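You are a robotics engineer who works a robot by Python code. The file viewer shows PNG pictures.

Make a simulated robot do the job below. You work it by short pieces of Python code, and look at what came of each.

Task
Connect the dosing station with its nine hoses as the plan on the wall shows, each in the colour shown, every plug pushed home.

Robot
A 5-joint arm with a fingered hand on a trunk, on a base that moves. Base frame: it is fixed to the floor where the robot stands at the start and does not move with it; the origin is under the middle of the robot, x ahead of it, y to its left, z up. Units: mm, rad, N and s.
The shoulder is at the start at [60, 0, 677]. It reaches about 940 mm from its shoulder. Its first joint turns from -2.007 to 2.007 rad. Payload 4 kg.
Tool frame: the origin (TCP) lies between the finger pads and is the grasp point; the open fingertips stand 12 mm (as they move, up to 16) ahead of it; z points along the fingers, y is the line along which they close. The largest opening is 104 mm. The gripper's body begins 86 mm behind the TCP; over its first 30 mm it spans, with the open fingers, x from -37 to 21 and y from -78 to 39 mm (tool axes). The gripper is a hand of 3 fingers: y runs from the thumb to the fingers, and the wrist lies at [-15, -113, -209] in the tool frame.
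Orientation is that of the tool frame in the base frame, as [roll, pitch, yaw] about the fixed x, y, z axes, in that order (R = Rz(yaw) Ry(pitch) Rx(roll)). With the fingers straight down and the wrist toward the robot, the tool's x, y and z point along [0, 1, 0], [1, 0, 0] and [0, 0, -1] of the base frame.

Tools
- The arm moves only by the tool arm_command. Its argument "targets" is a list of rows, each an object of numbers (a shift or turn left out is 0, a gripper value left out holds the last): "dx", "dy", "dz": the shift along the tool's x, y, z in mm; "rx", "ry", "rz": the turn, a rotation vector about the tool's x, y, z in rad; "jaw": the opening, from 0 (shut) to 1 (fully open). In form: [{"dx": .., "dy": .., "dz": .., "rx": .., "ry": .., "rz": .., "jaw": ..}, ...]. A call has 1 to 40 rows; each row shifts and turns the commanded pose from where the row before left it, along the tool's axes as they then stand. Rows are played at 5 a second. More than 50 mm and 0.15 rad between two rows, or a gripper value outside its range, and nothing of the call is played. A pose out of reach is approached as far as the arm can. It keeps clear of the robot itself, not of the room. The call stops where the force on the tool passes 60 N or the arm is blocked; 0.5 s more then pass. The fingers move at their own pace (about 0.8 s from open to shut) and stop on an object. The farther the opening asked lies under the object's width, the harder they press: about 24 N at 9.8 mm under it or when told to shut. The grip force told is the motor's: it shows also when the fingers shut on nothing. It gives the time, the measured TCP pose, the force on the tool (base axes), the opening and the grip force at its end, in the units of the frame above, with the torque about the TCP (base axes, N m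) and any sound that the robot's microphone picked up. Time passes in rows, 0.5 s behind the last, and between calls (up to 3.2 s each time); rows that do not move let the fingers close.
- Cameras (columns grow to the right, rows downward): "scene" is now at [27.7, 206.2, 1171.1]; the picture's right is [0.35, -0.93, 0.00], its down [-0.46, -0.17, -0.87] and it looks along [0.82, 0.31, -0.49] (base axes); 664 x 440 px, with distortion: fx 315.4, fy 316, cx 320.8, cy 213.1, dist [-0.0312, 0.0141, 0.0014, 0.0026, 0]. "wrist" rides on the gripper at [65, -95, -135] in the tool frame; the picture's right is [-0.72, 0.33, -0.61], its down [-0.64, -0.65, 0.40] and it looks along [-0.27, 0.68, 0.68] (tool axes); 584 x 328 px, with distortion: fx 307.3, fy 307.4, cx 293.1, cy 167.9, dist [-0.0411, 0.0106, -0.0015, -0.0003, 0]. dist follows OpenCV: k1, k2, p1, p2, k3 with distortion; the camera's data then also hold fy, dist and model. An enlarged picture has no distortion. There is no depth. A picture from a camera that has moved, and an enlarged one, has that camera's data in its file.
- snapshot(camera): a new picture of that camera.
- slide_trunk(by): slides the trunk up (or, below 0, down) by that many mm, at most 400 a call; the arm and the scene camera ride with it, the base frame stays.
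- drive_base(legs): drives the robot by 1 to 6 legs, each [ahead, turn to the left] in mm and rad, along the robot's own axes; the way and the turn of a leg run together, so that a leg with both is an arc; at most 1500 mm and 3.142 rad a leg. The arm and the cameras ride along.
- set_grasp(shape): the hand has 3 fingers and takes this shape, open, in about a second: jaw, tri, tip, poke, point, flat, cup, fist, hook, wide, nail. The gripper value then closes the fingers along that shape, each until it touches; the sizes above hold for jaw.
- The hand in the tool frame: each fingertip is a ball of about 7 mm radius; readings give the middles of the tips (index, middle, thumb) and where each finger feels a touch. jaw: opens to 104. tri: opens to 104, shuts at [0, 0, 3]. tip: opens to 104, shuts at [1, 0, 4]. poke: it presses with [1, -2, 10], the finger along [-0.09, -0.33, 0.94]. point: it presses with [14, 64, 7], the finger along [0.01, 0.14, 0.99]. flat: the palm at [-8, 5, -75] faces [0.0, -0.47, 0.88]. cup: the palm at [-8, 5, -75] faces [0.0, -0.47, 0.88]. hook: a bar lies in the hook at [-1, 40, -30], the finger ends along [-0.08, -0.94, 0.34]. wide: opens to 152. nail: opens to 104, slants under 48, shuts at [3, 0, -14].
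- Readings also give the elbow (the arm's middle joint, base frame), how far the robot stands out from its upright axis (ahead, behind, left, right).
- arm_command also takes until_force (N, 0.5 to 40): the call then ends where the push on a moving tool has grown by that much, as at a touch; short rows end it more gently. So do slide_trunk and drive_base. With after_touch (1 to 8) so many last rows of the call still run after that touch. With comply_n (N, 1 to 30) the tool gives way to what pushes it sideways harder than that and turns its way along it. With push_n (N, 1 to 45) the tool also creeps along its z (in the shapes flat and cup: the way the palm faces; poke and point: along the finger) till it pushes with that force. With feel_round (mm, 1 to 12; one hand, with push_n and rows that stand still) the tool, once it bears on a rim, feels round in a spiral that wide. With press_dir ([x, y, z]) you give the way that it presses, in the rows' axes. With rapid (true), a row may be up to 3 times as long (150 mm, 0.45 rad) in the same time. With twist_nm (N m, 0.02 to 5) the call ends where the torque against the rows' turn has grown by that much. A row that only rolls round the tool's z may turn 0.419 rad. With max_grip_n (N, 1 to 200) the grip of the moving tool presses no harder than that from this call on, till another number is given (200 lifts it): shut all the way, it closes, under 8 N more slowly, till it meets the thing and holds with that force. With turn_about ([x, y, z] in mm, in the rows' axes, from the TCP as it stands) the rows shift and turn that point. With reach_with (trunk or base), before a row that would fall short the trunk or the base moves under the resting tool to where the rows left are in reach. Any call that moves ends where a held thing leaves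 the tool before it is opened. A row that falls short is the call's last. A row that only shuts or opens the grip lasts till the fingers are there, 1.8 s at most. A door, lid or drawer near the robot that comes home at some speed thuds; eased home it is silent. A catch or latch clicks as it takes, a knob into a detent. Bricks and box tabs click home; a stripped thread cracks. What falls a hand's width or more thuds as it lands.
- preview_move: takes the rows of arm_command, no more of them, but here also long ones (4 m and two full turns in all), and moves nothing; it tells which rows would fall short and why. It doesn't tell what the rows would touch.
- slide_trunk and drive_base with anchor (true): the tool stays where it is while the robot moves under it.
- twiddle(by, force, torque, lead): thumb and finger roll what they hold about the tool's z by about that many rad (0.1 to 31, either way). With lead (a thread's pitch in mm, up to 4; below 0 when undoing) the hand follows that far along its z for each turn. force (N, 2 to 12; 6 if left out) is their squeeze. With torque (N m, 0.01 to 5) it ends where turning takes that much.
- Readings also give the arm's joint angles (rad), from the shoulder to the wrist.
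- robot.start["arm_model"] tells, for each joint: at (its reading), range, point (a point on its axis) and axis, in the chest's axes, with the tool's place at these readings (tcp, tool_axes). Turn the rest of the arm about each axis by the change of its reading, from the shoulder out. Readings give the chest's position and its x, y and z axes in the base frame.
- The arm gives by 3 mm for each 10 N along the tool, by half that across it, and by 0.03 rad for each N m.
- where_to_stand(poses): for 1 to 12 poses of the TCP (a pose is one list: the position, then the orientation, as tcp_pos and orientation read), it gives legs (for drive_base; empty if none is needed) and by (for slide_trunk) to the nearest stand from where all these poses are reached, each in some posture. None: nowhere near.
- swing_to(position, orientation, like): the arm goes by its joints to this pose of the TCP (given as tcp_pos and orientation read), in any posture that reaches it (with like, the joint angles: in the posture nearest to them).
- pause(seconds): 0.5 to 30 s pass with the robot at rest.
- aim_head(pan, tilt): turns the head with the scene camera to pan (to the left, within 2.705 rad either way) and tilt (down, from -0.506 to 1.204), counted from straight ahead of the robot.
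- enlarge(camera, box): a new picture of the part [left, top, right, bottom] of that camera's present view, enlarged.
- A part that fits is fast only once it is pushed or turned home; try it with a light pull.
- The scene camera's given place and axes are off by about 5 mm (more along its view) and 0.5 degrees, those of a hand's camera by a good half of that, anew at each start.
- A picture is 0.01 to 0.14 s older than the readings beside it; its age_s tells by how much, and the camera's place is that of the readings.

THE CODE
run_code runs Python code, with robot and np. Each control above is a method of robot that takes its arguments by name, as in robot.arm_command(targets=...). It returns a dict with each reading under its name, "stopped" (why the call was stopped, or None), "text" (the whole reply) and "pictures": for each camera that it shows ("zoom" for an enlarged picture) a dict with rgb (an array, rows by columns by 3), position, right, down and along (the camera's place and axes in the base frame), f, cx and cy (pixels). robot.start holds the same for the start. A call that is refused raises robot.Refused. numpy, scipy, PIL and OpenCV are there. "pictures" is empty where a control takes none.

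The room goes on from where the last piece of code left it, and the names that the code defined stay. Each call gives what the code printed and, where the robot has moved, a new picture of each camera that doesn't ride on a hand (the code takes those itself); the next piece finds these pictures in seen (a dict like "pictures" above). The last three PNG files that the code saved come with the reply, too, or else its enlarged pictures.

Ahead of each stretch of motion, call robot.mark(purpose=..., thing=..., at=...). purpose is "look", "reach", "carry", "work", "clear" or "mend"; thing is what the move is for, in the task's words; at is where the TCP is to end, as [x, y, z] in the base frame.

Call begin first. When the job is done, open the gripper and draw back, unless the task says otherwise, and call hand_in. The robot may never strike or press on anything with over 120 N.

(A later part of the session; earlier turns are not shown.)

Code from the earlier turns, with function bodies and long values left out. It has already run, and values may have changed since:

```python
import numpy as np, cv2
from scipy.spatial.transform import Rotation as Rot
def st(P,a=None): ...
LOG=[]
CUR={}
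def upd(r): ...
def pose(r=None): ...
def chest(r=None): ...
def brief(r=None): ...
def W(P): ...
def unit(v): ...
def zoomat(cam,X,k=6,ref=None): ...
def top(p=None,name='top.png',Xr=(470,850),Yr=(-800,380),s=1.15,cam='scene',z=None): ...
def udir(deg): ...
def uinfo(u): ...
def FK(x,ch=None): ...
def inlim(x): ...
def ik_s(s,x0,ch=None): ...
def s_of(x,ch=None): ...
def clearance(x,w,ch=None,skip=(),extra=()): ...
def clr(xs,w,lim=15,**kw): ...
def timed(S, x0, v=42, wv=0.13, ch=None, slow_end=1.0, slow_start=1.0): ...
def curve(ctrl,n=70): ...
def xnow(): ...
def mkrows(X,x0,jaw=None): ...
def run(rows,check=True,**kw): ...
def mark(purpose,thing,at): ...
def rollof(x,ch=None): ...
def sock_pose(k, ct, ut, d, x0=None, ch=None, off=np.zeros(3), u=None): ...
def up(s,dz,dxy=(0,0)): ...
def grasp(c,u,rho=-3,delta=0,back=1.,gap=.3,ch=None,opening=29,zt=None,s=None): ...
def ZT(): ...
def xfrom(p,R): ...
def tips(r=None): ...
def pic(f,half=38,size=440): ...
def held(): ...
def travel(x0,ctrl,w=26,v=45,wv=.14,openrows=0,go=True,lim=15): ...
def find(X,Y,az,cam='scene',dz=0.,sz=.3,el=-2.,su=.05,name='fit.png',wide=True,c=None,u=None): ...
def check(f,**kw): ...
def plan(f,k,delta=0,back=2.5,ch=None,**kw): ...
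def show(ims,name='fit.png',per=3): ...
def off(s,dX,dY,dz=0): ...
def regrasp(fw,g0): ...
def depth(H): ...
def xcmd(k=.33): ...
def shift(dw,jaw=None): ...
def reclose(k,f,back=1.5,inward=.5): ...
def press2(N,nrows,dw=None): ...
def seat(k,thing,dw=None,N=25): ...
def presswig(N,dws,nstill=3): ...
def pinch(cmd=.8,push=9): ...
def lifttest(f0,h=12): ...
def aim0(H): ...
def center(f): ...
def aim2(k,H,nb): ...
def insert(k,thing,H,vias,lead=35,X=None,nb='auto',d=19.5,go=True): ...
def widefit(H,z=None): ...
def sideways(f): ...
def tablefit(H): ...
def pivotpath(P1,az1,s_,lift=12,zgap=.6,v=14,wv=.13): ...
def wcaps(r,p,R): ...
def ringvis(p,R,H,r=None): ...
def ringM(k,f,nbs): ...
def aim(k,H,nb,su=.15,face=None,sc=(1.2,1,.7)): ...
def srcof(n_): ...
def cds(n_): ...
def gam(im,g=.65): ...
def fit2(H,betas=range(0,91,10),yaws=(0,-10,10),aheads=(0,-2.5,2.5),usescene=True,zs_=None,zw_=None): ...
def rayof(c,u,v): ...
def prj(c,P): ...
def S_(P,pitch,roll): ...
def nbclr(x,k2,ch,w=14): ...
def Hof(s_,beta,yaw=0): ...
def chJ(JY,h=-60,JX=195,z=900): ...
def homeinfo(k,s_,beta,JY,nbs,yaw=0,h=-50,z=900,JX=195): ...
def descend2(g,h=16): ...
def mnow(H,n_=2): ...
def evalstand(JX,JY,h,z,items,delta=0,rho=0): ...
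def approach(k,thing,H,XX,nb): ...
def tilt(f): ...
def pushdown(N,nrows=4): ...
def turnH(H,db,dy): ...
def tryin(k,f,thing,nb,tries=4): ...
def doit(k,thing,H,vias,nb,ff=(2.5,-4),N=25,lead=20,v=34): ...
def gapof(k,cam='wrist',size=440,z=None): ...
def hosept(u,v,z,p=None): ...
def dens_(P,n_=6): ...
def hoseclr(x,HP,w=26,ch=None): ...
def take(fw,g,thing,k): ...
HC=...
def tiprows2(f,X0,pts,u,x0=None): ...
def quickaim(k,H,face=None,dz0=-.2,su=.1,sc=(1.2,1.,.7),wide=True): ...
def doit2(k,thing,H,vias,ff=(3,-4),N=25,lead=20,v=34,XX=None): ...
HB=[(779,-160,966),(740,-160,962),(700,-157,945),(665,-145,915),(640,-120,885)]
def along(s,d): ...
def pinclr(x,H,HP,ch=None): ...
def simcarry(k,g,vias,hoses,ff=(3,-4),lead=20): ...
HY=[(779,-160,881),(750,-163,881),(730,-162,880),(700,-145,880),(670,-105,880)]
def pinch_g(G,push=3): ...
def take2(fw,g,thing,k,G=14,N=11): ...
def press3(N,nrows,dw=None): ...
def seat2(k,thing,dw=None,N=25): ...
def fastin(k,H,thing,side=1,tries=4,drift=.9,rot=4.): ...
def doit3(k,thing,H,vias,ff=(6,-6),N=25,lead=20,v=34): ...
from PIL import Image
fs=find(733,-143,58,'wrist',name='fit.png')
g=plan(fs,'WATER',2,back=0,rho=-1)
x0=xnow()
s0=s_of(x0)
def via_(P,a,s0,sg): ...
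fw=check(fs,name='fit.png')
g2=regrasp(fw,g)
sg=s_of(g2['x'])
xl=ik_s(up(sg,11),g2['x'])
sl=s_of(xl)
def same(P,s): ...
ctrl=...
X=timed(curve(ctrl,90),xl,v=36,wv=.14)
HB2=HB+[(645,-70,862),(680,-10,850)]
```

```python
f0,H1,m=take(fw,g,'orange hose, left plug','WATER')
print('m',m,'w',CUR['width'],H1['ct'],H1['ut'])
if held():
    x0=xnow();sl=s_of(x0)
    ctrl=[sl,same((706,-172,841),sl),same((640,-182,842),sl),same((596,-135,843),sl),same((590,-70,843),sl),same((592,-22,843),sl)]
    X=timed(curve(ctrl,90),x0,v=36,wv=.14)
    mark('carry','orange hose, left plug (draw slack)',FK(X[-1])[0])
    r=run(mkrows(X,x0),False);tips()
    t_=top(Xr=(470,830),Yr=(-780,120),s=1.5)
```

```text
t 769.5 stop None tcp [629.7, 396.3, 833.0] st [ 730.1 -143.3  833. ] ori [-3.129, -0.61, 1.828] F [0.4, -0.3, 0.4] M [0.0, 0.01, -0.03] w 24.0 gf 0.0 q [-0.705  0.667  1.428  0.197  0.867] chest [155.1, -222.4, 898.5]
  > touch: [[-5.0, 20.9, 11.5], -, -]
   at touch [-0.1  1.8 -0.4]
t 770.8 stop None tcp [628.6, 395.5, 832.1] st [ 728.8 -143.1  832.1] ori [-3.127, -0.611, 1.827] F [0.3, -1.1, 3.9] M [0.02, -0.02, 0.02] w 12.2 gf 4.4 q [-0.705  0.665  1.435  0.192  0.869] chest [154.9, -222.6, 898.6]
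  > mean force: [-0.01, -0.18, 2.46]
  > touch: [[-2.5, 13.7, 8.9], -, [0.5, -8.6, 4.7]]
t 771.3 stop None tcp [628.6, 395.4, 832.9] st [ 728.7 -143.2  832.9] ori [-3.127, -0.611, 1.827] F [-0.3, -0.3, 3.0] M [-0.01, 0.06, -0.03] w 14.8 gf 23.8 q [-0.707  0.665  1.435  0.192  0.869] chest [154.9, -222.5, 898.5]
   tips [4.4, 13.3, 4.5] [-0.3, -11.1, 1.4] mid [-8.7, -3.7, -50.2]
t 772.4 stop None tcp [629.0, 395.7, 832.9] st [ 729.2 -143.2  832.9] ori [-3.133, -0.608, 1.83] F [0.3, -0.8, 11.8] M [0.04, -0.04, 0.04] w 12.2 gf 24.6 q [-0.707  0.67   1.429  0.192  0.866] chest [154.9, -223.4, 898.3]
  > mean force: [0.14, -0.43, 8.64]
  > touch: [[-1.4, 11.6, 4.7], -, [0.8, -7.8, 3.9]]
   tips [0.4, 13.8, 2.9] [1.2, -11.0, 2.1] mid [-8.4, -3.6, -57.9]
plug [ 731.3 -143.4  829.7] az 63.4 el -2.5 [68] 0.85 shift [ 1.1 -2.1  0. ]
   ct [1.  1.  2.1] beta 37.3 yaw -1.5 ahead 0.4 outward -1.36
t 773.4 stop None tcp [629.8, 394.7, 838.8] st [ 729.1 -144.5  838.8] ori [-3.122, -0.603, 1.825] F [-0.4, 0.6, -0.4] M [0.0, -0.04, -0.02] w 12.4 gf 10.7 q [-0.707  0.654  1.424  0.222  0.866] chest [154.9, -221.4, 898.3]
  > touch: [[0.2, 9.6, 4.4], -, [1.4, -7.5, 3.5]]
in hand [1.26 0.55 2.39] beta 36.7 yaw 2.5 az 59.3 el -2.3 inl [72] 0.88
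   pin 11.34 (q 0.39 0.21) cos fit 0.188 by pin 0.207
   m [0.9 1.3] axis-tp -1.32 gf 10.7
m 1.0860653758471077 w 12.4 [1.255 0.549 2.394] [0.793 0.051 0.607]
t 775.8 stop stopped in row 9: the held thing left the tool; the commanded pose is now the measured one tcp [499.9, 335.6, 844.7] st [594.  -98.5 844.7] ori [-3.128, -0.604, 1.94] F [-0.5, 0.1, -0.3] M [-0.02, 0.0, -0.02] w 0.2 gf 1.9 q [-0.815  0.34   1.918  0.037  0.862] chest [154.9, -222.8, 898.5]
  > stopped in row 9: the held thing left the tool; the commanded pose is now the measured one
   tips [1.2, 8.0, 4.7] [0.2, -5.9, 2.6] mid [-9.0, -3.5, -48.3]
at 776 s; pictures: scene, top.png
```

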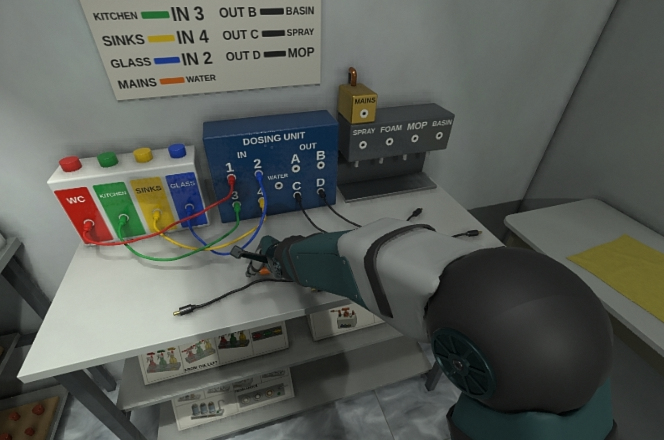

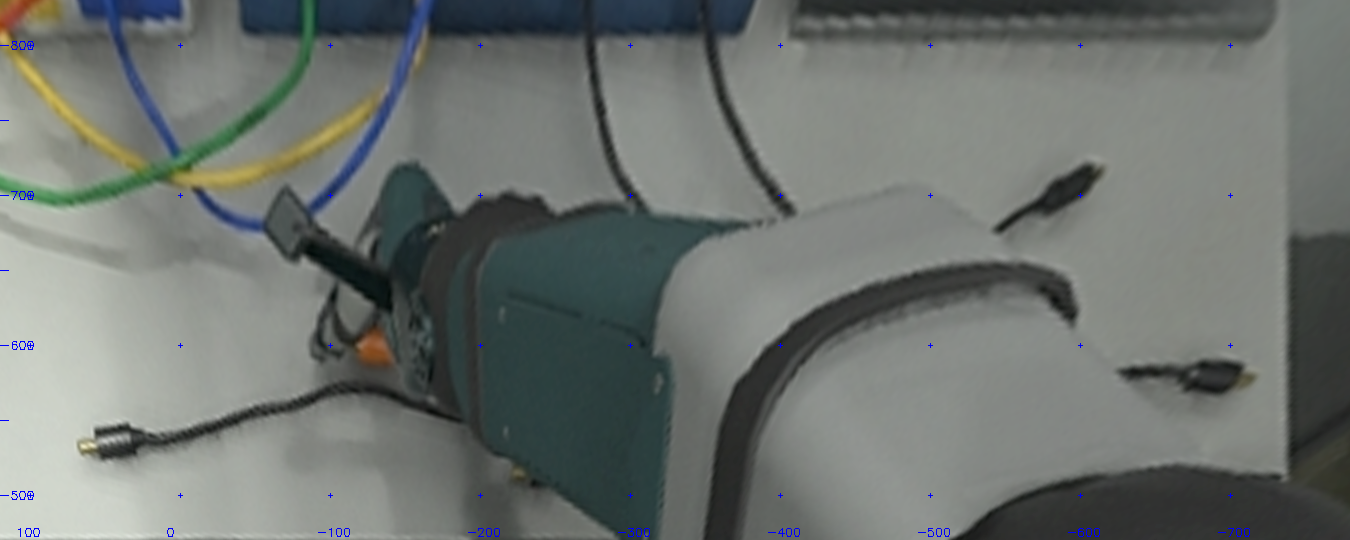

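```python
def rowinfo(i):
    e=LOG[i];P=st(np.array(e['tcp_pos']));R=Rot.from_euler('xyz',e['orientation']).as_matrix()
    upv=R.T@np.array([0,0,1.]);th=np.degrees(np.arctan2(upv[0],-upv[2]));rho=np.degrees(np.arcsin(upv[1]))
    T_=np.array(e['fingertips']);h=[P[2]+T_[j]@upv-ZT() for j in (0,2)]
    t=e.get('touch') or [None]*3
    th_=[('%.1f'%(P[2]+np.array(t[j])@upv-ZT()) if t[j] is not None else '-') for j in (0,2)]
    return '%d t%.0f z%.1f th%.0f rho%.1f Fz%.1f G%.0f w%.1f tiph %.1f %.1f y %.1f %.1f touchh %s'%(i,e['t'],P[2],th,rho,e['force'][2],e['gripper_force'],e['width'],h[0],h[1],T_[0][1],T_[2][1],th_)
for j in (116,155,172,204,217,228,242,250,260,276,282,len(LOG)-2):
    print('---')
    for i in range(j-3,j+1): print(rowinfo(i))
```

```text
---
113 t330 z833.5 th30 rho0.0 Fz-0.1 G0 w23.0 tiph 8.0 8.8 y 20.1 -21.3 touchh ['-', '-']
114 t331 z832.6 th30 rho0.3 Fz12.2 G9 w9.5 tiph 7.3 7.4 y 12.1 -16.4 touchh ['2.2', '0.9']
115 t331 z831.5 th30 rho0.2 Fz6.8 G24 w12.0 tiph 6.8 8.7 y 11.1 -14.3 touchh ['5.7', '7.4']
116 t332 z842.4 th30 rho0.1 Fz-0.3 G11 w12.1 tiph 17.7 19.0 y 11.1 -14.8 touchh ['17.6', '19.2']
---
152 t404 z846.1 th-34 rho0.1 Fz-0.9 G0 w27.0 tiph 21.6 22.6 y 18.9 -20.8 touchh ['-', '-']
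153 t405 z830.8 th-34 rho0.2 Fz2.9 G0 w27.4 tiph 6.2 7.3 y 21.2 -20.8 touchh ['-2.0', '-2.4']
154 t407 z832.4 th-35 rho0.7 Fz9.9 G24 w7.7 tiph 7.1 8.9 y 14.5 -12.9 touchh ['0.7', '8.8']
155 t408 z843.4 th-34 rho0.1 Fz-0.1 G11 w9.0 tiph 18.2 20.5 y 12.3 -13.4 touchh ['17.9', '20.0']
---
169 t452 z832.2 th-15 rho-0.1 Fz0.6 G0 w26.4 tiph 6.7 7.3 y 21.0 -21.1 touchh ['-', '-']
170 t453 z833.2 th-15 rho0.5 Fz7.8 G13 w6.6 tiph 6.4 7.7 y 14.6 -14.1 touchh ['-0.7', '8.6']
171 t454 z833.1 th-15 rho0.5 Fz7.4 G24 w5.3 tiph 6.9 8.7 y 14.4 -11.3 touchh ['5.5', '9.1']
172 t455 z843.7 th-15 rho-0.1 Fz0.1 G11 w4.4 tiph 17.3 19.4 y 13.7 -13.2 touchh ['16.9', '19.1']
---
201 t596 z847.2 th36 rho-0.1 Fz0.2 G0 w27.4 tiph 22.6 24.0 y 20.4 -20.8 touchh ['-', '-']
202 t598 z832.0 th29 rho0.4 Fz0.7 G0 w27.5 tiph 7.3 8.4 y 20.4 -20.5 touchh ['-', '-0.6']
203 t600 z832.1 th29 rho0.5 Fz6.9 G24 w10.6 tiph 7.7 9.2 y 10.9 -15.7 touchh ['7.1', '8.7']
204 t601 z841.7 th29 rho0.4 Fz0.3 G11 w10.7 tiph 17.4 17.9 y 10.7 -14.8 touchh ['16.9', '16.7']
---
214 t623 z849.3 th28 rho-1.9 Fz0.1 G0 w25.8 tiph 24.4 25.7 y 19.7 -21.7 touchh ['-', '-']
215 t625 z832.9 th28 rho-2.0 Fz1.5 G0 w25.9 tiph 8.0 9.3 y 19.7 -21.7 touchh ['-1.2', '-']
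216 t627 z832.4 th28 rho-1.6 Fz7.7 G24 w9.6 tiph 8.7 10.3 y 13.3 -13.1 touchh ['6.5', '8.5']
217 t628 z841.8 th28 rho-2.2 Fz0.2 G11 w9.0 tiph 15.2 18.9 y 13.0 -13.1 touchh ['15.8', '17.2']
---
225 t647 z833.4 th27 rho-1.0 Fz0.2 G0 w27.8 tiph 8.4 9.9 y 20.4 -21.3 touchh ['-0.5', '-']
226 t649 z831.8 th27 rho-1.0 Fz1.2 G23 w10.4 tiph 7.3 7.9 y 11.4 -14.2 touchh ['7.0', '8.2']
227 t650 z831.8 th28 rho-0.8 Fz12.7 G24 w10.2 tiph 7.3 7.9 y 11.4 -14.2 touchh ['4.7', '5.8']
228 t651 z840.6 th27 rho-0.9 Fz-1.0 G10 w11.6 tiph 16.7 16.7 y 12.0 -14.2 touchh ['16.0', '17.3']
---
239 t674 z831.7 th26 rho-1.1 Fz1.2 G0 w26.4 tiph 5.6 7.7 y 19.3 -21.1 touchh ['-2.1', '-']
240 t676 z833.0 th26 rho-1.0 Fz2.5 G24 w11.8 tiph 8.9 9.5 y 12.6 -13.8 touchh ['5.9', '7.2']
241 t677 z831.4 th26 rho-0.7 Fz13.9 G24 w10.7 tiph 7.3 7.7 y 11.8 -12.4 touchh ['5.6', '5.3']
242 t678 z843.4 th26 rho-0.9 Fz0.5 G11 w10.1 tiph 18.5 19.7 y 12.9 -12.4 touchh ['17.1', '18.5']
---
247 t692 z831.0 th44 rho-0.7 Fz1.4 G0 w27.5 tiph 7.2 7.1 y 18.6 -22.1 touchh ['-', '-2.4']
248 t694 z830.8 th44 rho-0.6 Fz1.4 G18 w12.9 tiph 8.4 8.7 y 12.1 -14.3 touchh ['7.7', '7.0']
249 t695 z830.7 th45 rho-0.4 Fz13.3 G24 w9.0 tiph 6.7 9.1 y 11.4 -14.6 touchh ['5.0', '7.6']
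250 t696 z841.1 th44 rho-0.6 Fz-0.9 G11 w9.0 tiph 17.4 17.7 y 11.5 -14.1 touchh ['18.0', '16.6']
---
257 t714 z832.3 th26 rho-0.9 Fz0.9 G0 w25.8 tiph 6.1 8.8 y 20.6 -20.1 touchh ['-2.0', '-']
258 t716 z831.9 th26 rho-0.7 Fz2.3 G17 w12.6 tiph 6.8 8.0 y 10.9 -15.5 touchh ['6.8', '6.2']
259 t716 z831.7 th26 rho-0.7 Fz13.0 G24 w10.7 tiph 6.6 9.9 y 10.9 -14.1 touchh ['7.0', '5.3']
260 t717 z841.2 th26 rho-0.7 Fz-0.6 G11 w10.1 tiph 16.1 17.3 y 10.9 -15.3 touchh ['15.7', '16.4']
---
273 t744 z830.9 th45 rho-0.3 Fz11.2 G24 w11.5 tiph 7.5 8.3 y 12.0 -13.2 touchh ['4.8', '7.5']
274 t745 z837.9 th45 rho-0.8 Fz-0.2 G10 w12.8 tiph 14.4 14.6 y 12.0 -13.7 touchh ['13.9', '14.1']
275 t747 z830.5 th45 rho0.1 Fz17.7 G24 w12.7 tiph 7.3 8.9 y 11.7 -13.4 touchh ['3.5', '8.4']
276 t748 z837.6 th45 rho-0.7 Fz0.2 G10 w12.3 tiph 14.4 14.7 y 12.5 -12.8 touchh ['13.3', '13.5']
---
279 t757 z831.0 th41 rho-0.0 Fz1.9 G3 w27.4 tiph 6.3 7.4 y 19.8 -20.8 touchh ['-', '-1.4']
280 t758 z830.6 th41 rho-0.0 Fz2.6 G14 w13.9 tiph 7.7 7.9 y 11.5 -16.8 touchh ['6.9', '4.1']
281 t759 z830.6 th41 rho0.3 Fz11.2 G14 w14.1 tiph 8.0 8.5 y 12.2 -13.8 touchh ['4.2', '5.0']
282 t760 z839.3 th41 rho-0.3 Fz-0.4 G6 w11.6 tiph 16.4 14.9 y 12.0 -15.1 touchh ['13.9', '15.5']
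---
286 t771 z832.1 th35 rho-0.7 Fz3.9 G4 w12.2 tiph 7.5 8.7 y 14.6 -14.0 touchh ['1.9', '7.4']
287 t771 z832.9 th35 rho-0.7 Fz3.0 G24 w14.8 tiph 10.3 10.4 y 13.3 -11.1 touchh ['10.5', '8.6']
288 t772 z832.9 th35 rho-0.4 Fz11.8 G25 w12.2 tiph 9.4 10.7 y 13.8 -11.0 touchh ['6.9', '8.9']
289 t773 z838.8 th35 rho-0.9 Fz-0.4 G11 w12.4 tiph 14.7 16.9 y 14.0 -12.2 touchh ['13.9', '15.6']
at 776 s; pictures: none, as the robot has not moved
```

```python
zz=robot.snapshot(camera='wrist')['pictures']['wrist']
Image.fromarray(zz['rgb']).resize((1168,656),Image.LANCZOS).save('/tmp/w.png')
top(p=zz,name='topw.png',Xr=(500,760),Yr=(-300,40),s=2.5,cam='wrist')
print(cds('descend') or srcof('descend'));print(cds('regrasp') or srcof('regrasp'));print(cds('grip2') or srcof('grip2'));print(cds('descend2') or srcof('descend2'));print(cds('tablefit') or srcof('tablefit'))
```

```text
descend: s_of g 'x' [] C1 =>sg; xfrom ps C0 =>x0; timed curve s_of x0 C1 up sg, below unary_negati C2 build_list2 12 C2 x0 6 ('v',) C3 =>X; run mkrows X, x0 C2 3 ('until_force',) C2 =>r; pose C0 unpack_seque =>p, R; print '   at touch' st p, sg None 3 binary_slice - C1 .round 1 C1 C2 r return_value 


regrasp: FK g0 'x' [] C1 1 [] None None build_slice2 1 build_tuple2 [] =>y; grasp fw 'c' [] 0.5 unit y 0 [] y 1 [] 0 build_list3 C1 * - fw 'u' [] build_tuple2 0 26 ('gap', 'opening') build_const_2 g0 'kw' [] dict_merge C1 return_value 


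grip2: regrasp fw, g0 C2 =>g; mark 'reach' thing FK g 'x' [] C1 0 [] C3 descend g, fw 'pose' [] C2 pinch 0.8 C1 pose C0 unpack_seque =>p, R; p, R g 'ct' [] build_list0 (0, -0.5, 0) list_extend + @ + =>c; R g 'ut' [] @ =>u; st c C1 =>S; np .degrees np .arctan2 np .array axes C0 C1 u @ 1 0 build_list2 [] C0 C1 =>az; find S 0 [] S 1 [] az 'wrist' 0.04 None ('cam', 'su', 'name') C6 =>ft; ft 'pose' [] unpack_seque =>p, R; R .T ft 'c' [] p - @ ft 'ct' =>; R .T ft 'u' [] @ copy ft 'ut' =>; =>ut; unit ft 'ct' [] np .array build_list0 (65, -95, -135.0) list_extend C1 - C1 =>v; ft 'ct' [] 0.6 -0.6 ft 'ct' [] 1 [] - * v 1 [] / v * + ft 'ct' =>; unit np .cross ut build_list0 (0, 1, 0) list_extend C2 C1 =>n; n np .sign n 2 [] C1 *= =>n; np .array build_list0 (0.4, -0.5, 3.4) list_extend C1 =>tp; print '   ct' np .round ft 'ct' [] 1 C2 'beta' round np .degrees np .arcsin ut 2 [] C1 C1 1 C2 'yaw' round np .degrees np .arcsin ut 1 [] C1 C1 1 C2 'ahead' round tp, ft 'ct' [] - ut @ 1 C2 'outward' round ft 'ct' [] tp - n @ 2 C2 C10 ft return_value 


descend2: s_of g 'x' [] C1 =>sg; xnow C0 =>x0; timed curve s_of x0 C1 up sg, h 4 + C2 up sg 8 C2 up sg -2 C2 build_list4 24 C2 x0 7 ('v',) C3 =>X; run mkrows X, x0 C2 3 ('until_force',) C2 =>r; pose C0 unpack_seque =>p, R; print '   at touch' st p, sg None 3 binary_slice - C1 .round 1 C1 C2 r return_value 


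tablefit: pose C0 unpack_seque =>p, R; p, R H 'ct' [] @ + =>c; R H 'ut' [] @ =>u; st c C1 =>S; np .degrees np .arctan2 np .array axes C0 C1 u @ 1 0 build_list2 [] C0 C1 =>az; find S 0 [] S 1 [] az 'wrist' 0.04 None ('cam', 'su', 'name') C6 =>ft; ft 'pose' [] unpack_seque =>p, R; R .T ft 'c' [] p - @ ft 'ct' =>; R .T ft 'u' [] @ copy ft 'ut' =>; =>ut; unit np .cross ut build_list0 (0, 1, 0) list_extend C2 C1 =>n; n np .sign n 2 [] C1 *= =>n; np .array build_list0 (0.4, -0.5, 3.4) list_extend C1 =>tp; print '   ct' np .round ft 'ct' [] 1 C2 'beta' round np .degrees np .arcsin ut 2 [] C1 C1 1 C2 'yaw' round np .degrees np .arcsin ut 1 [] C1 C1 1 C2 'ahead' round tp, ft 'ct' [] - ut @ 1 C2 'outward' round ft 'ct' [] tp - n @ 2 C2 C10 ft return_value
at 776 s; pictures: w.png, topw.png
```

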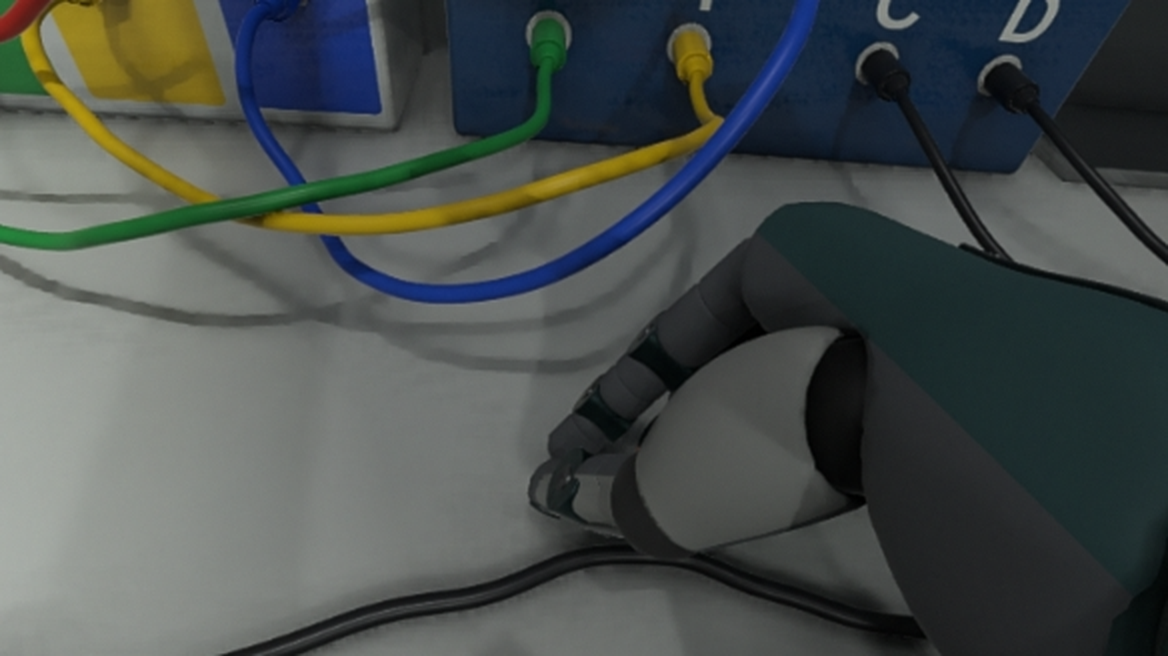

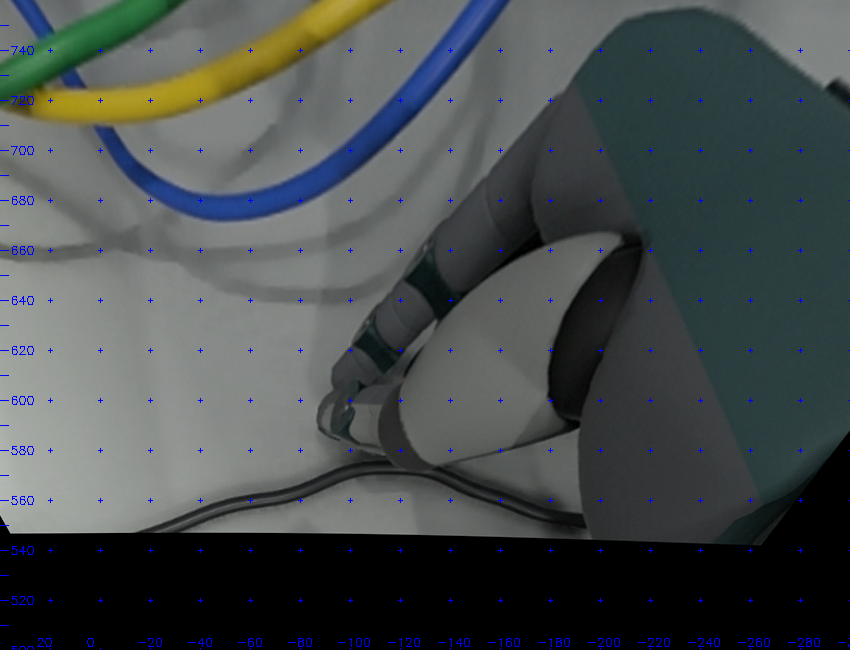

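```python
z=zoomat('scene',W([598,-130,830]),6)
Image.fromarray(z['rgb']).save('/tmp/z.png')
fs=find(598,-132,80,'scene',name='fit.png')
```

```text
plug [ 599.7 -131.1  829.7] az 75.0 el -1.5 [54] 0.39 shift [1.7 0.9 0. ]
at 776 s; pictures: z.png, fit.png
```

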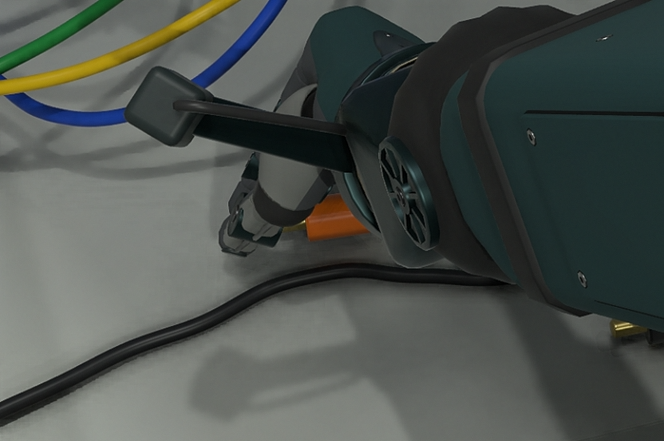

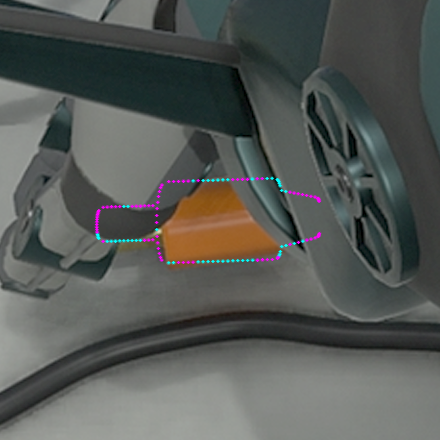

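```python
fs['u']=udir(77) if False else fs['u']
g=plan(fs,'WATER',-5,back=0,rho=0.5)
x0=xnow();s0=s_of(x0);sg=s_of(g['x'])
ctrl=[s0,up(s0,8),via_((598,-118,853),.7,s0,sg),up(sg,14)]
mark('mend','orange hose, left plug',sg[:3])
r=travel(x0,ctrl,w=23)
fw=check(fs,name='fit.png')
print(st(fw['c']),uinfo(fw['u']),fw['frac'])
zz=robot.snapshot(camera='wrist')['pictures']['wrist']
top(p=zz,name='topw.png',Xr=(500,760),Yr=(-300,40),s=2.5,cam='wrist');
```

```text
grasp [-0.762  0.355  1.901  0.08   0.738] s 1.0 beta 30.5 True {'table': (-0.2, 'ttip', 0)} | home [-0.62   1.137  0.215  1.338  2.003] False roll 43.0 {'unit': (4.7, 'ttip', 0), 'plug C': (17.1, 'prox', 0)}
rows 4 lim True {'table': (13.8, 'ttip', 3)}
t 777.1 stop None tcp [527.1, 315.1, 847.0] st [ 599.7 -132.   847. ] ori [3.132, -0.503, 1.983] F [0.3, -0.3, 0.1] M [-0.01, 0.01, 0.01] w 20.5 gf 0.0 q [-0.761  0.335  1.887  0.117  0.737] chest [154.7, -221.5, 898.7]
plug [ 599.1 -132.2  829.7] az 83.3 el -3.3 [66] 0.88 shift [-0.6 -1.1  0. ]
[ 599.136 -132.215  829.725] az 83.3 el -3.3 0.88
at 777 s; pictures: scene, fit.png, topw.png
```

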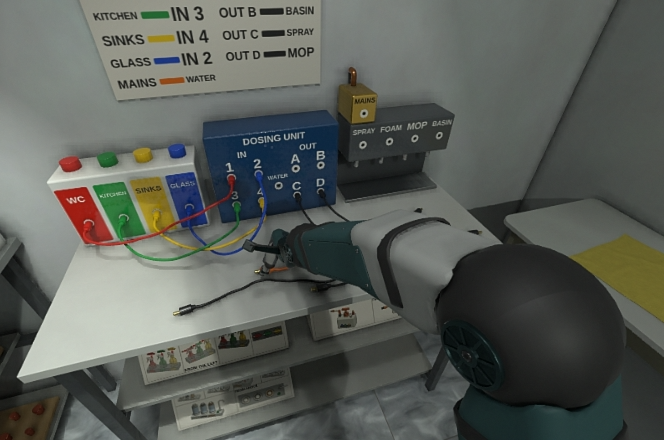

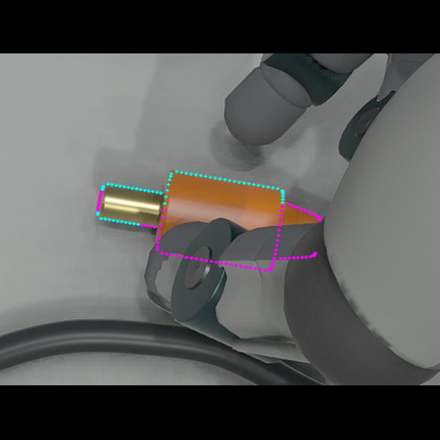

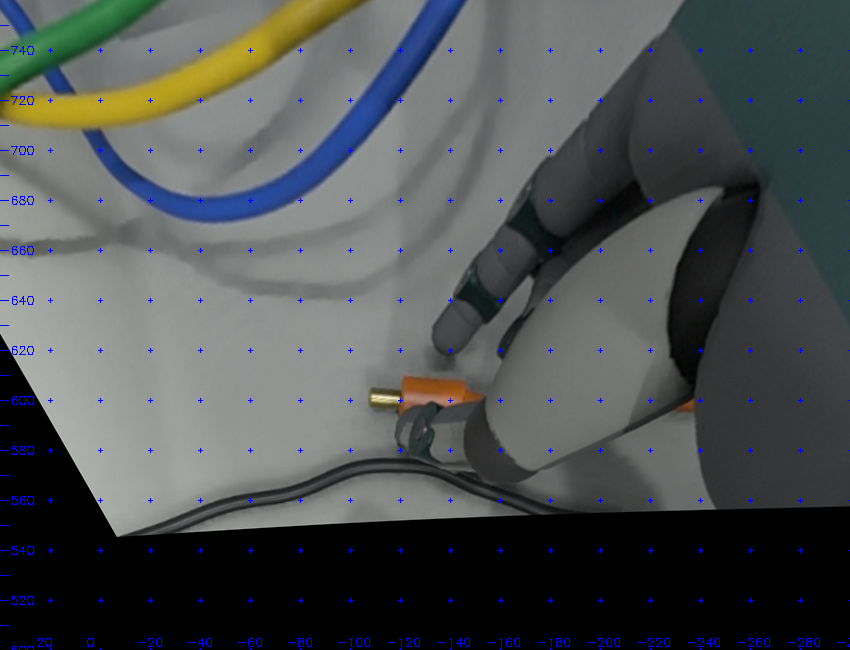

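```python
def dnv():
    p,R=pose();return [float(v) for v in R.T@np.array([0,0,-1.])]
def pinch3(G0=3.5,N=14):
    run([dict(jaw=0.0)],False,max_grip_n=G0);print('  ',rowinfo(len(LOG)-1))
    run([{},{},{}],False,push_n=N,press_dir=dnv(),max_grip_n=G0);print('  ',rowinfo(len(LOG)-1))
    r=run([{},{}],False,push_n=N,press_dir=dnv(),max_grip_n=200);print('  ',rowinfo(len(LOG)-1))
    return r
def lower(g,ps,h=1.2,w=None):
    sg=s_of(g['x']);x0=xfrom(ps);s0=s_of(x0)
    X=timed(curve([s0,up(sg,.5*(s0[2]-sg[2])),up(sg,h)],24),x0,v=9,wv=.14)
    return run(mkrows(X,x0,w) if w else mkrows(X,x0),False,until_force=3)
g=plan(fw,'WATER',-2,back=0,rho=0.5)
g=regrasp(fw,g);print(g['beta'],g['ct'])
mark('reach','orange hose, left plug',FK(g['x'])[0])
lower(g,fw['pose']);print(rowinfo(len(LOG)-1))
pinch3()
f0=tablefit(dict(ct=g['ct'],ut=g['ut']))
show([pic(f0)])
```

```text
grasp [-0.768  0.382  1.799  0.246  0.48 ] s 1.0 beta 20.9 True {'table': (-0.7, 'ttip', 0)} | home [-0.616  1.133  0.215  1.389  1.894] False roll 41.0 {'unit': (17.9, 'ttip', 0), 'plug C': (17.6, 'prox', 0)}
21.0 [ 0.151 -0.003  3.712]
Traceback (most recent call last):
  File "code311", line 15, in <module>
    lower(g,fw['pose']);print(rowinfo(len(LOG)-1))
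    ~~~~~^^^^^^^^^^^^^^
  File "code311", line 9, in lower
    sg=s_of(g['x']);x0=xfrom(ps);s0=s_of(x0)
                       ~~~~~^^^^
TypeError: xfrom() missing 1 required positional argument: 'R'
at 777 s; pictures: none, as the robot has not moved
```

```python
def lower(g,ps,h=1.2,w=None):
    sg=s_of(g['x']);x0=xfrom(*ps);s0=s_of(x0)
    X=timed(curve([s0,up(sg,.5*(s0[2]-sg[2])),up(sg,h)],24),x0,v=9,wv=.14)
    return run(mkrows(X,x0,w) if w else mkrows(X,x0),False,until_force=3)
g=plan(fw,'WATER',-6,back=0,rho=0.5)
g=regrasp(fw,g);print(g['beta'],g['ct'])
mark('reach','orange hose, left plug',FK(g['x'])[0])
lower(g,fw['pose']);print(rowinfo(len(LOG)-1))
pinch3()
f0=tablefit(dict(ct=g['ct'],ut=g['ut']))
show([pic(f0)])
```

```text
grasp [-0.764  0.371  1.832  0.198  0.568] s 1.0 beta 24.6 True {'table': (-0.5, 'ttip', 0)} | home [-0.617  1.135  0.215  1.371  1.933] False roll 42.0 {'unit': (12.7, 'ttip', 0), 'plug C': (17.2, 'prox', 0)}
24.6 [ 0.061 -0.005  3.885]
t 778.6 stop None tcp [525.9, 316.2, 835.3] st [ 599.6 -130.4  835.3] ori [3.132, -0.376, 2.109] F [0.0, 0.1, 1.6] M [-0.03, 0.03, 0.05] w 21.0 gf 0.1 q [-0.768  0.372  1.826  0.201  0.571] chest [154.8, -221.6, 898.8]
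292 t779 z835.3 th22 rho0.5 Fz1.6 G0 w21.0 tiph 10.4 10.3 y 18.3 -18.4 touchh ['-', '-']
t 779.7 stop None tcp [526.2, 314.8, 835.0] st [ 598.9 -131.6  835. ] ori [3.13, -0.376, 2.11] F [0.1, 0.1, 0.1] M [0.02, 0.0, -0.04] w 12.3 gf 3.8 q [-0.768  0.372  1.827  0.199  0.572] chest [154.8, -221.5, 898.7]
  > mean force: [-0.09, 0.26, 0.44]
  > touch: [[-0.3, 6.2, 5.8], -, [0.7, -9.1, 3.8]]
   293 t780 z835.0 th22 rho0.6 Fz0.1 G4 w12.3 tiph 10.6 10.8 y 12.1 -16.0 touchh ['8.3', '10.3']
t 780.6 stop None tcp [527.9, 315.3, 832.1] st [ 600.5 -132.4  832.1] ori [3.123, -0.378, 2.11] F [-0.5, -2.6, 13.1] M [-0.07, 0.09, 0.04] w 13.3 gf 3.5 q [-0.768  0.379  1.831  0.182  0.572] chest [154.3, -223.5, 898.1]
  > mean force: [-0.44, -0.74, 9.41]
  > touch: [[0.3, 8.0, 3.7], -, [-2.1, -12.4, 7.2]]
   294 t781 z832.1 th22 rho1.0 Fz13.1 G4 w13.3 tiph 7.7 7.8 y 12.1 -16.0 touchh ['7.6', '3.1']
t 781.5 stop None tcp [527.7, 315.6, 832.2] st [ 600.5 -132.1  832.2] ori [3.122, -0.379, 2.111] F [0.1, -2.1, 15.6] M [-0.02, 0.08, 0.03] w 8.7 gf 23.9 q [-0.768  0.379  1.833  0.18   0.572] chest [154.2, -223.6, 898.0]
  > mean force: [0.0, -1.72, 13.8]
  > touch: [[0.7, 7.7, 4.8], -, [-0.1, -8.3, 3.8]]
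   295 t782 z832.2 th22 rho1.0 Fz15.6 G24 w8.7 tiph 8.2 7.7 y 10.0 -12.9 touchh ['6.9', '7.2']
plug [ 599.1 -131.2  829.7] az 83.2 el -1.9 [55] 0.86 shift [-1.8 -0.6  0. ]
   ct [-0.4 -0.7  2.9] beta 23.4 yaw -6.1 ahead 0.9 outward -0.12
at 782 s; pictures: scene, fit.png
```

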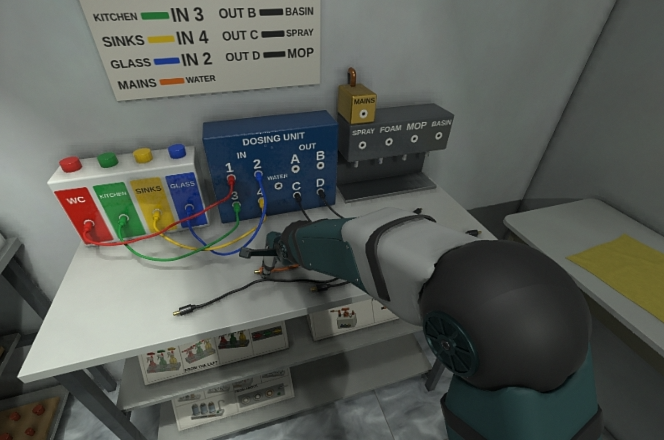

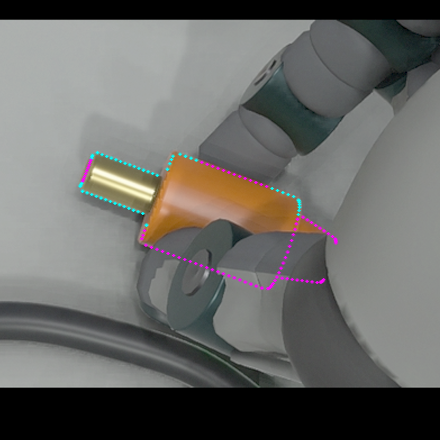

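```python
x0=xnow();s0=s_of(x0)
ctrl=[s0,same((600,-130,840),s0),same((598,-80,840),s0),same((596,-26,840),s0),same((596,-22,834.5),s0)]
X=timed(curve(ctrl,60),x0,v=28,wv=.14)
mark('carry','orange hose, left plug (draw slack)',FK(X[-1])[0])
r=run(mkrows(X,xcmd()),False);print(rowinfo(len(LOG)-1))
if held():
    H=aim0(f0);depth(H);show([pic(H)])
t_=top(Xr=(470,830),Yr=(-780,120),s=1.5)
```

```text
t 783.6 stop None tcp [449.7, 390.4, 834.4] st [595.  -24.2 834.4] ori [3.124, -0.377, 2.278] F [1.7, -1.3, 4.1] M [0.03, 0.02, 0.02] w 7.6 gf 23.9 q [-0.934  0.463  1.695  0.237  0.569] chest [154.8, -223.0, 898.0]
  > touch: [[-0.8, 8.1, 5.1], -, [0.8, -8.9, 3.8]]
296 t784 z834.4 th22 rho0.9 Fz4.1 G24 w7.6 tiph 10.3 9.9 y 10.0 -13.6 touchh ['8.2', '9.7']
in hand [-0.45 -1.31  2.9 ] beta 24.2 yaw -6.3 az 93.0 el -2.8 inl [63] 0.93
   pin 13.40 (q 0.27 0.23) cos fit -0.083 by pin 0.001
   m [ 2.3 -0. ] axis-tp -0.04 gf 23.9
at 784 s; pictures: scene, fit.png, top.png
```

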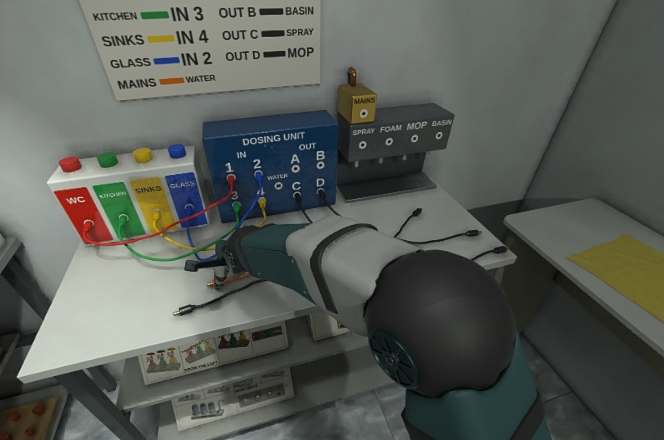

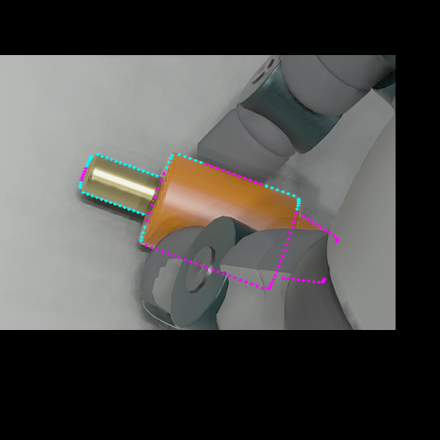

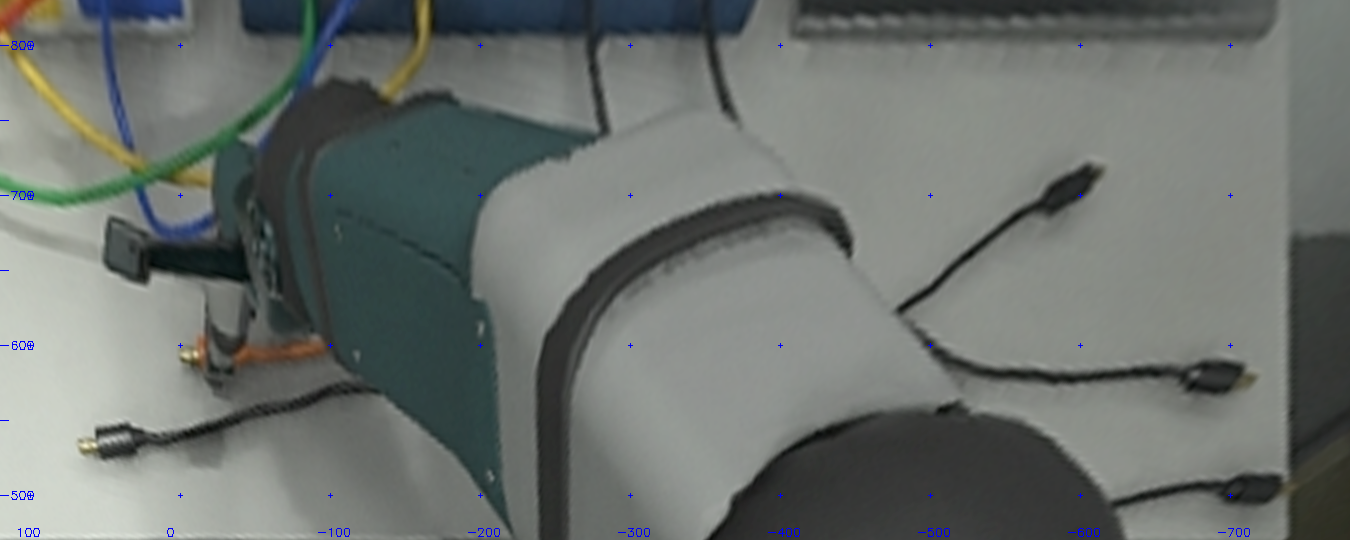

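```python
print(cds('chz') or srcof('chz'));print(cds('turnH') or srcof('turnH'))
for dz in (0,60,100,140,200):
    ch=chest();ch=(ch[0]+np.array([0,0,dz]),ch[1])
    for db in (0,3,6,9):
        Hf=turnH(H,db,-1)
        xs,e=sock_pose('WATER',Hf['ct'],Hf['ut'],-4,ch=ch)
        print(dz,db,np.round(np.degrees(np.arcsin(Hf['ut'][1:])),1),xs,inlim(xs) and e<.1,rollof(xs,ch).round(),clearance(xs,14,ch=ch)['unit'] if True else '')
```

```text
chz: ch copy pop_jump_if_ chest C0 =>ch; ch 0 [] np .array 0 0 dz build_list3 C1 + ch 1 [] build_tuple2 return_value 


turnH: H 'ut' [] =>ut; np .sign ut 0 [] C1 =>s_; np .arctan2 ut 2 [] abs ut 0 [] C1 C2 np .radians db C1 + =>b; np .arcsin ut 1 [] C1 np .radians dy C1 + =>y; np .array s_ np .cos b C1 * np .cos y C1 * np .sin y C1 np .sin b C1 np .cos y C1 * build_list3 C1 =>u2; dict H 'ct' [] .copy C0 u2 ('ct', 'ut') C2 return_value 


0 0 [-4.9 28. ] [-0.622  1.136  0.215  1.377  2.049] False 44.0 (np.float64(11.059776346365265), np.str_('ttip'))
0 3 [-4.9 31. ] [-0.624  1.138  0.215  1.362  2.085] False 45.0 (np.float64(6.967622034635564), np.str_('ttip'))
0 6 [-4.9 34. ] [-0.625  1.139  0.215  1.347  2.122] False 46.0 (np.float64(2.9153897139836538), np.str_('ttip'))
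0 9 [-4.9 36.9] [-0.626  1.14   0.215  1.332  2.162] False 48.0 (np.float64(-1.0892585713834713), np.str_('ttip'))
60 0 [-4.9 28. ] [-0.622  1.214  0.215  1.341  2.041] False 44.0 (np.float64(4.294373834226985), np.str_('ttip'))
60 3 [-4.9 31. ] [-0.623  1.216  0.215  1.325  2.077] False 45.0 (np.float64(0.07442085985264768), np.str_('ttip'))
60 6 [-4.9 34. ] [-0.625  1.128  0.391  1.216  2.116] True 46.0 (np.float64(-2.9440174061361866), np.str_('ttip'))
60 9 [-4.9 36.9] [-0.626  1.031  0.589  1.078  2.159] True 47.0 (np.float64(-2.9473225888702252), np.str_('ttip'))
100 0 [-4.9 28. ] [-0.622  1.268  0.215  1.309  2.037] False 44.0 (np.float64(0.6423488664657491), np.str_('ttip'))
100 3 [-4.9 31. ] [-0.623  1.2    0.351  1.222  2.074] True 45.0 (np.float64(-2.939085561872094), np.str_('ttip'))
100 6 [-4.9 34. ] [-0.625  1.091  0.574  1.07   2.116] True 46.0 (np.float64(-2.9440174061363003), np.str_('ttip'))
100 9 [-4.9 36.9] [-0.626  1.031  0.701  0.965  2.159] True 47.0 (np.float64(-2.947322588870339), np.str_('ttip'))
140 0 [-4.9 28. ] [-0.621  1.323  0.215  1.271  2.034] False 43.0 (np.float64(-2.2177403977121237), np.str_('ttip'))
140 3 [-4.9 31. ] [-0.623  1.171  0.52   1.082  2.074] True 45.0 (np.float64(-2.9390855618718668), np.str_('ttip'))
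140 6 [-4.9 34. ] [-0.625  1.103  0.664  0.968  2.116] True 46.0 (np.float64(-2.944017406136414), np.str_('ttip'))
140 9 [-4.9 36.9] [-0.626  1.055  0.769  0.874  2.159] True 47.0 (np.float64(-2.9473225888702252), np.str_('ttip'))
200 0 [-4.9 28. ] [-0.621  1.296  0.433  1.082  2.034] True 43.0 (np.float64(-2.932540573919301), np.str_('ttip'))
200 3 [-4.9 31. ] [-0.623  1.212  0.61   0.951  2.074] True 45.0 (np.float64(-2.939085561872094), np.str_('ttip'))
200 6 [-4.9 34. ] [-0.625  1.16   0.725  0.85   2.116] True 46.0 (np.float64(-2.9440174061361866), np.str_('ttip'))
200 9 [-4.9 36.9] [-0.626  1.121  0.816  0.761  2.159] True 47.0 (np.float64(-2.9473225888701116), np.str_('ttip'))
at 784 s; pictures: none, as the robot has not moved
```

```python
mark('carry','orange hose, left plug',pose()[0])
r=upd(robot.slide_trunk(by=220,anchor=True));brief();print(r['text'][:300]);print(rowinfo(len(LOG)-1))
if held():
    H=aim0(f0);show([pic(H)])
t_=top(Xr=(470,830),Yr=(-780,120),s=1.5)
```

```text
t 787.4 stop None tcp [451.1, 391.6, 833.6] st [596.9 -24.2 833.6] ori [3.124, -0.377, 2.278] F [-0.1, -1.0, 5.8] M [0.02, 0.0, 0.0] w 7.6 gf 24.0 q [-0.935  0.883  1.714 -0.202  0.571] chest [154.9, -223.0, 1118.6]
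t: 787.4
tcp_pos: [451.1, 391.6, 833.6]
orientation: [3.124, -0.377, 2.278]
force: [-0.1, -1.0, 5.8]
wrist_torque: [0.02, 0.0, 0.0]
width: 7.6
gripper_force: 24.0
shape: tip
fingertips: [[1.6, 10.0, 3.8], [-9.8, -2.0, -59.8], [-0.9, -13.6, 2.9]]
touch: [[-0.5, 7.0, 4.9], -, [-0.2, -9.4, 4.3]]
joint 
297 t787 z833.6 th22 rho0.9 Fz5.8 G24 w7.6 tiph 9.5 9.1 y 10.0 -13.6 touchh ['7.7', '8.1']
in hand [-0.45 -1.36  2.9 ] beta 24.3 yaw -6.2 az 93.0 el -2.9 inl [62] 0.91
   pin 13.41 (q 0.27 0.23) cos fit -0.082 by pin -0.001
at 787 s; pictures: scene, fit.png, top.png
```

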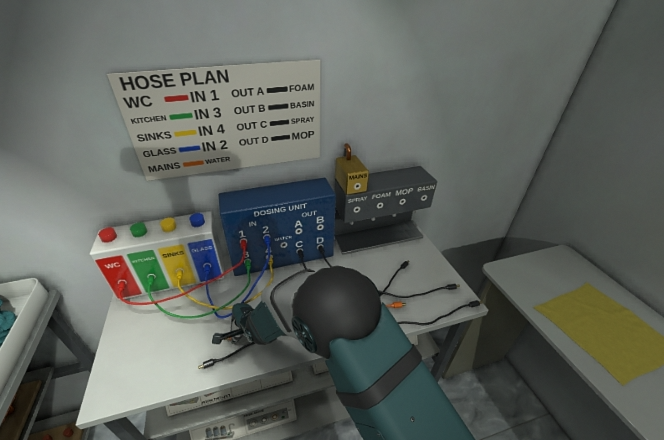

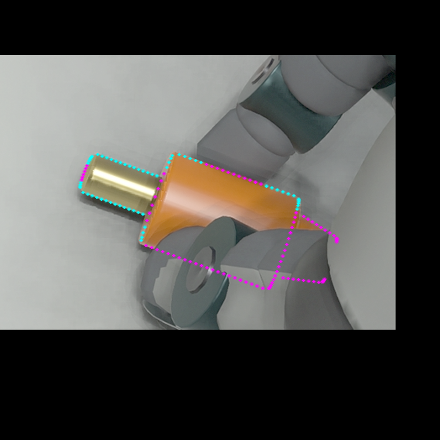

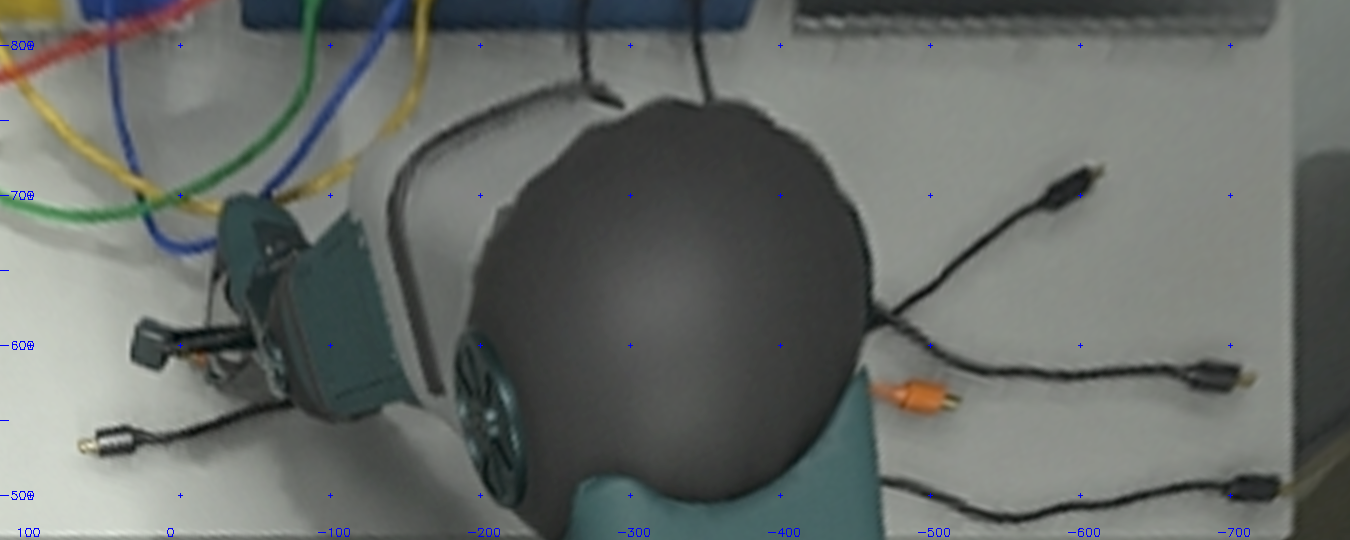

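```python
Hb=dict(ct=np.array([-0.45,-1.0,2.9]),ut=unit(np.array([np.cos(np.radians(24)),np.tan(np.radians(-6.2)),np.sin(np.radians(24))])))
def camclr(x):
    p,R=FK(x);c=st(p+R@np.array([67,-99,-140.]));return np.round(c,0),round(812.5-c[0]-17,1)
for db in (0,2,4,6,8):
  for dy in (0,3):
    Hf=turnH(Hb,db,dy);xs,e=sock_pose('WATER',Hf['ct'],Hf['ut'],0)
    print(db,dy,xs,inlim(xs) and e<.1,rollof(xs).round(),camclr(xs),clr(xs,14,20))
```

```text
0 0 [-0.621  1.43   0.215  1.218  2.002] False 42.0 (array([ 808., -244., 1103.]), np.float64(-12.8)) {'unit': (4.0, 'ttip', 0)}
0 3 [-0.619  1.432  0.215  1.198  1.957] False 42.0 (array([ 809., -242., 1104.]), np.float64(-13.6)) {'unit': (1.7, 'ttip', 0)}
2 0 [-0.622  1.432  0.215  1.206  2.025] False 43.0 (array([ 809., -246., 1103.]), np.float64(-13.2)) {'unit': (1.0, 'ttip', 0), 'plug C': (19.9, 'prox', 0)}
2 3 [-0.62   1.302  0.477  1.041  1.983] True 42.0 (array([ 804., -244., 1104.]), np.float64(-8.5)) {'unit': (1.4, 'ttip', 0), 'plug C': (19.8, 'prox', 0)}
4 0 [-0.623  1.303  0.474  1.051  2.051] True 44.0 (array([ 804., -248., 1103.]), np.float64(-8.2)) {'unit': (0.8, 'ttip', 0), 'plug C': (19.2, 'prox', 0)}
4 3 [-0.621  1.247  0.592  0.954  2.009] True 43.0 (array([ 799., -246., 1103.]), np.float64(-3.0)) {'unit': (1.4, 'ttip', 0), 'plug C': (19.0, 'prox', 0)}
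6 0 [-0.624  1.249  0.587  0.966  2.077] True 44.0 (array([ 798., -250., 1102.]), np.float64(-2.7)) {'unit': (0.8, 'ttip', 0), 'plug C': (18.5, 'prox', 0)}
6 3 [-0.622  1.208  0.678  0.881  2.035] True 44.0 (array([ 793., -248., 1103.]), np.float64(2.5)) {'unit': (1.4, 'ttip', 0), 'plug C': (18.2, 'prox', 0)}
8 0 [-0.625  1.21   0.672  0.895  2.104] True 45.0 (array([ 793., -251., 1102.]), np.float64(2.8)) {'unit': (0.8, 'ttip', 0), 'plug C': (17.8, 'prox', 0)}
8 3 [-0.623  1.176  0.749  0.816  2.063] True 45.0 (array([ 788., -250., 1102.]), np.float64(8.0)) {'unit': (1.4, 'ttip', 0), 'plug C': (17.4, 'prox', 0)}
at 787 s; pictures: none, as the robot has not moved
```

```python
x0=xnow();p,R=FK(x0);c=p+R@Hb['ct']
def uaz(a): return W([np.cos(np.radians(a)),np.sin(np.radians(a)),0])-W([0,0,0])
for a in (87,84,81,80,79):
    gg=grasp(c,uaz(a),rho=.5,back=0,gap=0,opening=17);print(a,gg['beta'],gg['x'])
print(x0)
```

```text
87 21.2 [-0.933  0.884  1.711 -0.191  0.566]
84 24.1 [-0.931  0.884  1.733 -0.237  0.634]
81 27.4 [-0.929  0.886  1.756 -0.29   0.704]
80 28.5 [-0.928  0.888  1.764 -0.31   0.727]
79 29.7 [-0.928  0.889  1.772 -0.33   0.751]
[-0.934  0.884  1.713 -0.203  0.571]
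at 787 s; pictures: none, as the robot has not moved
```

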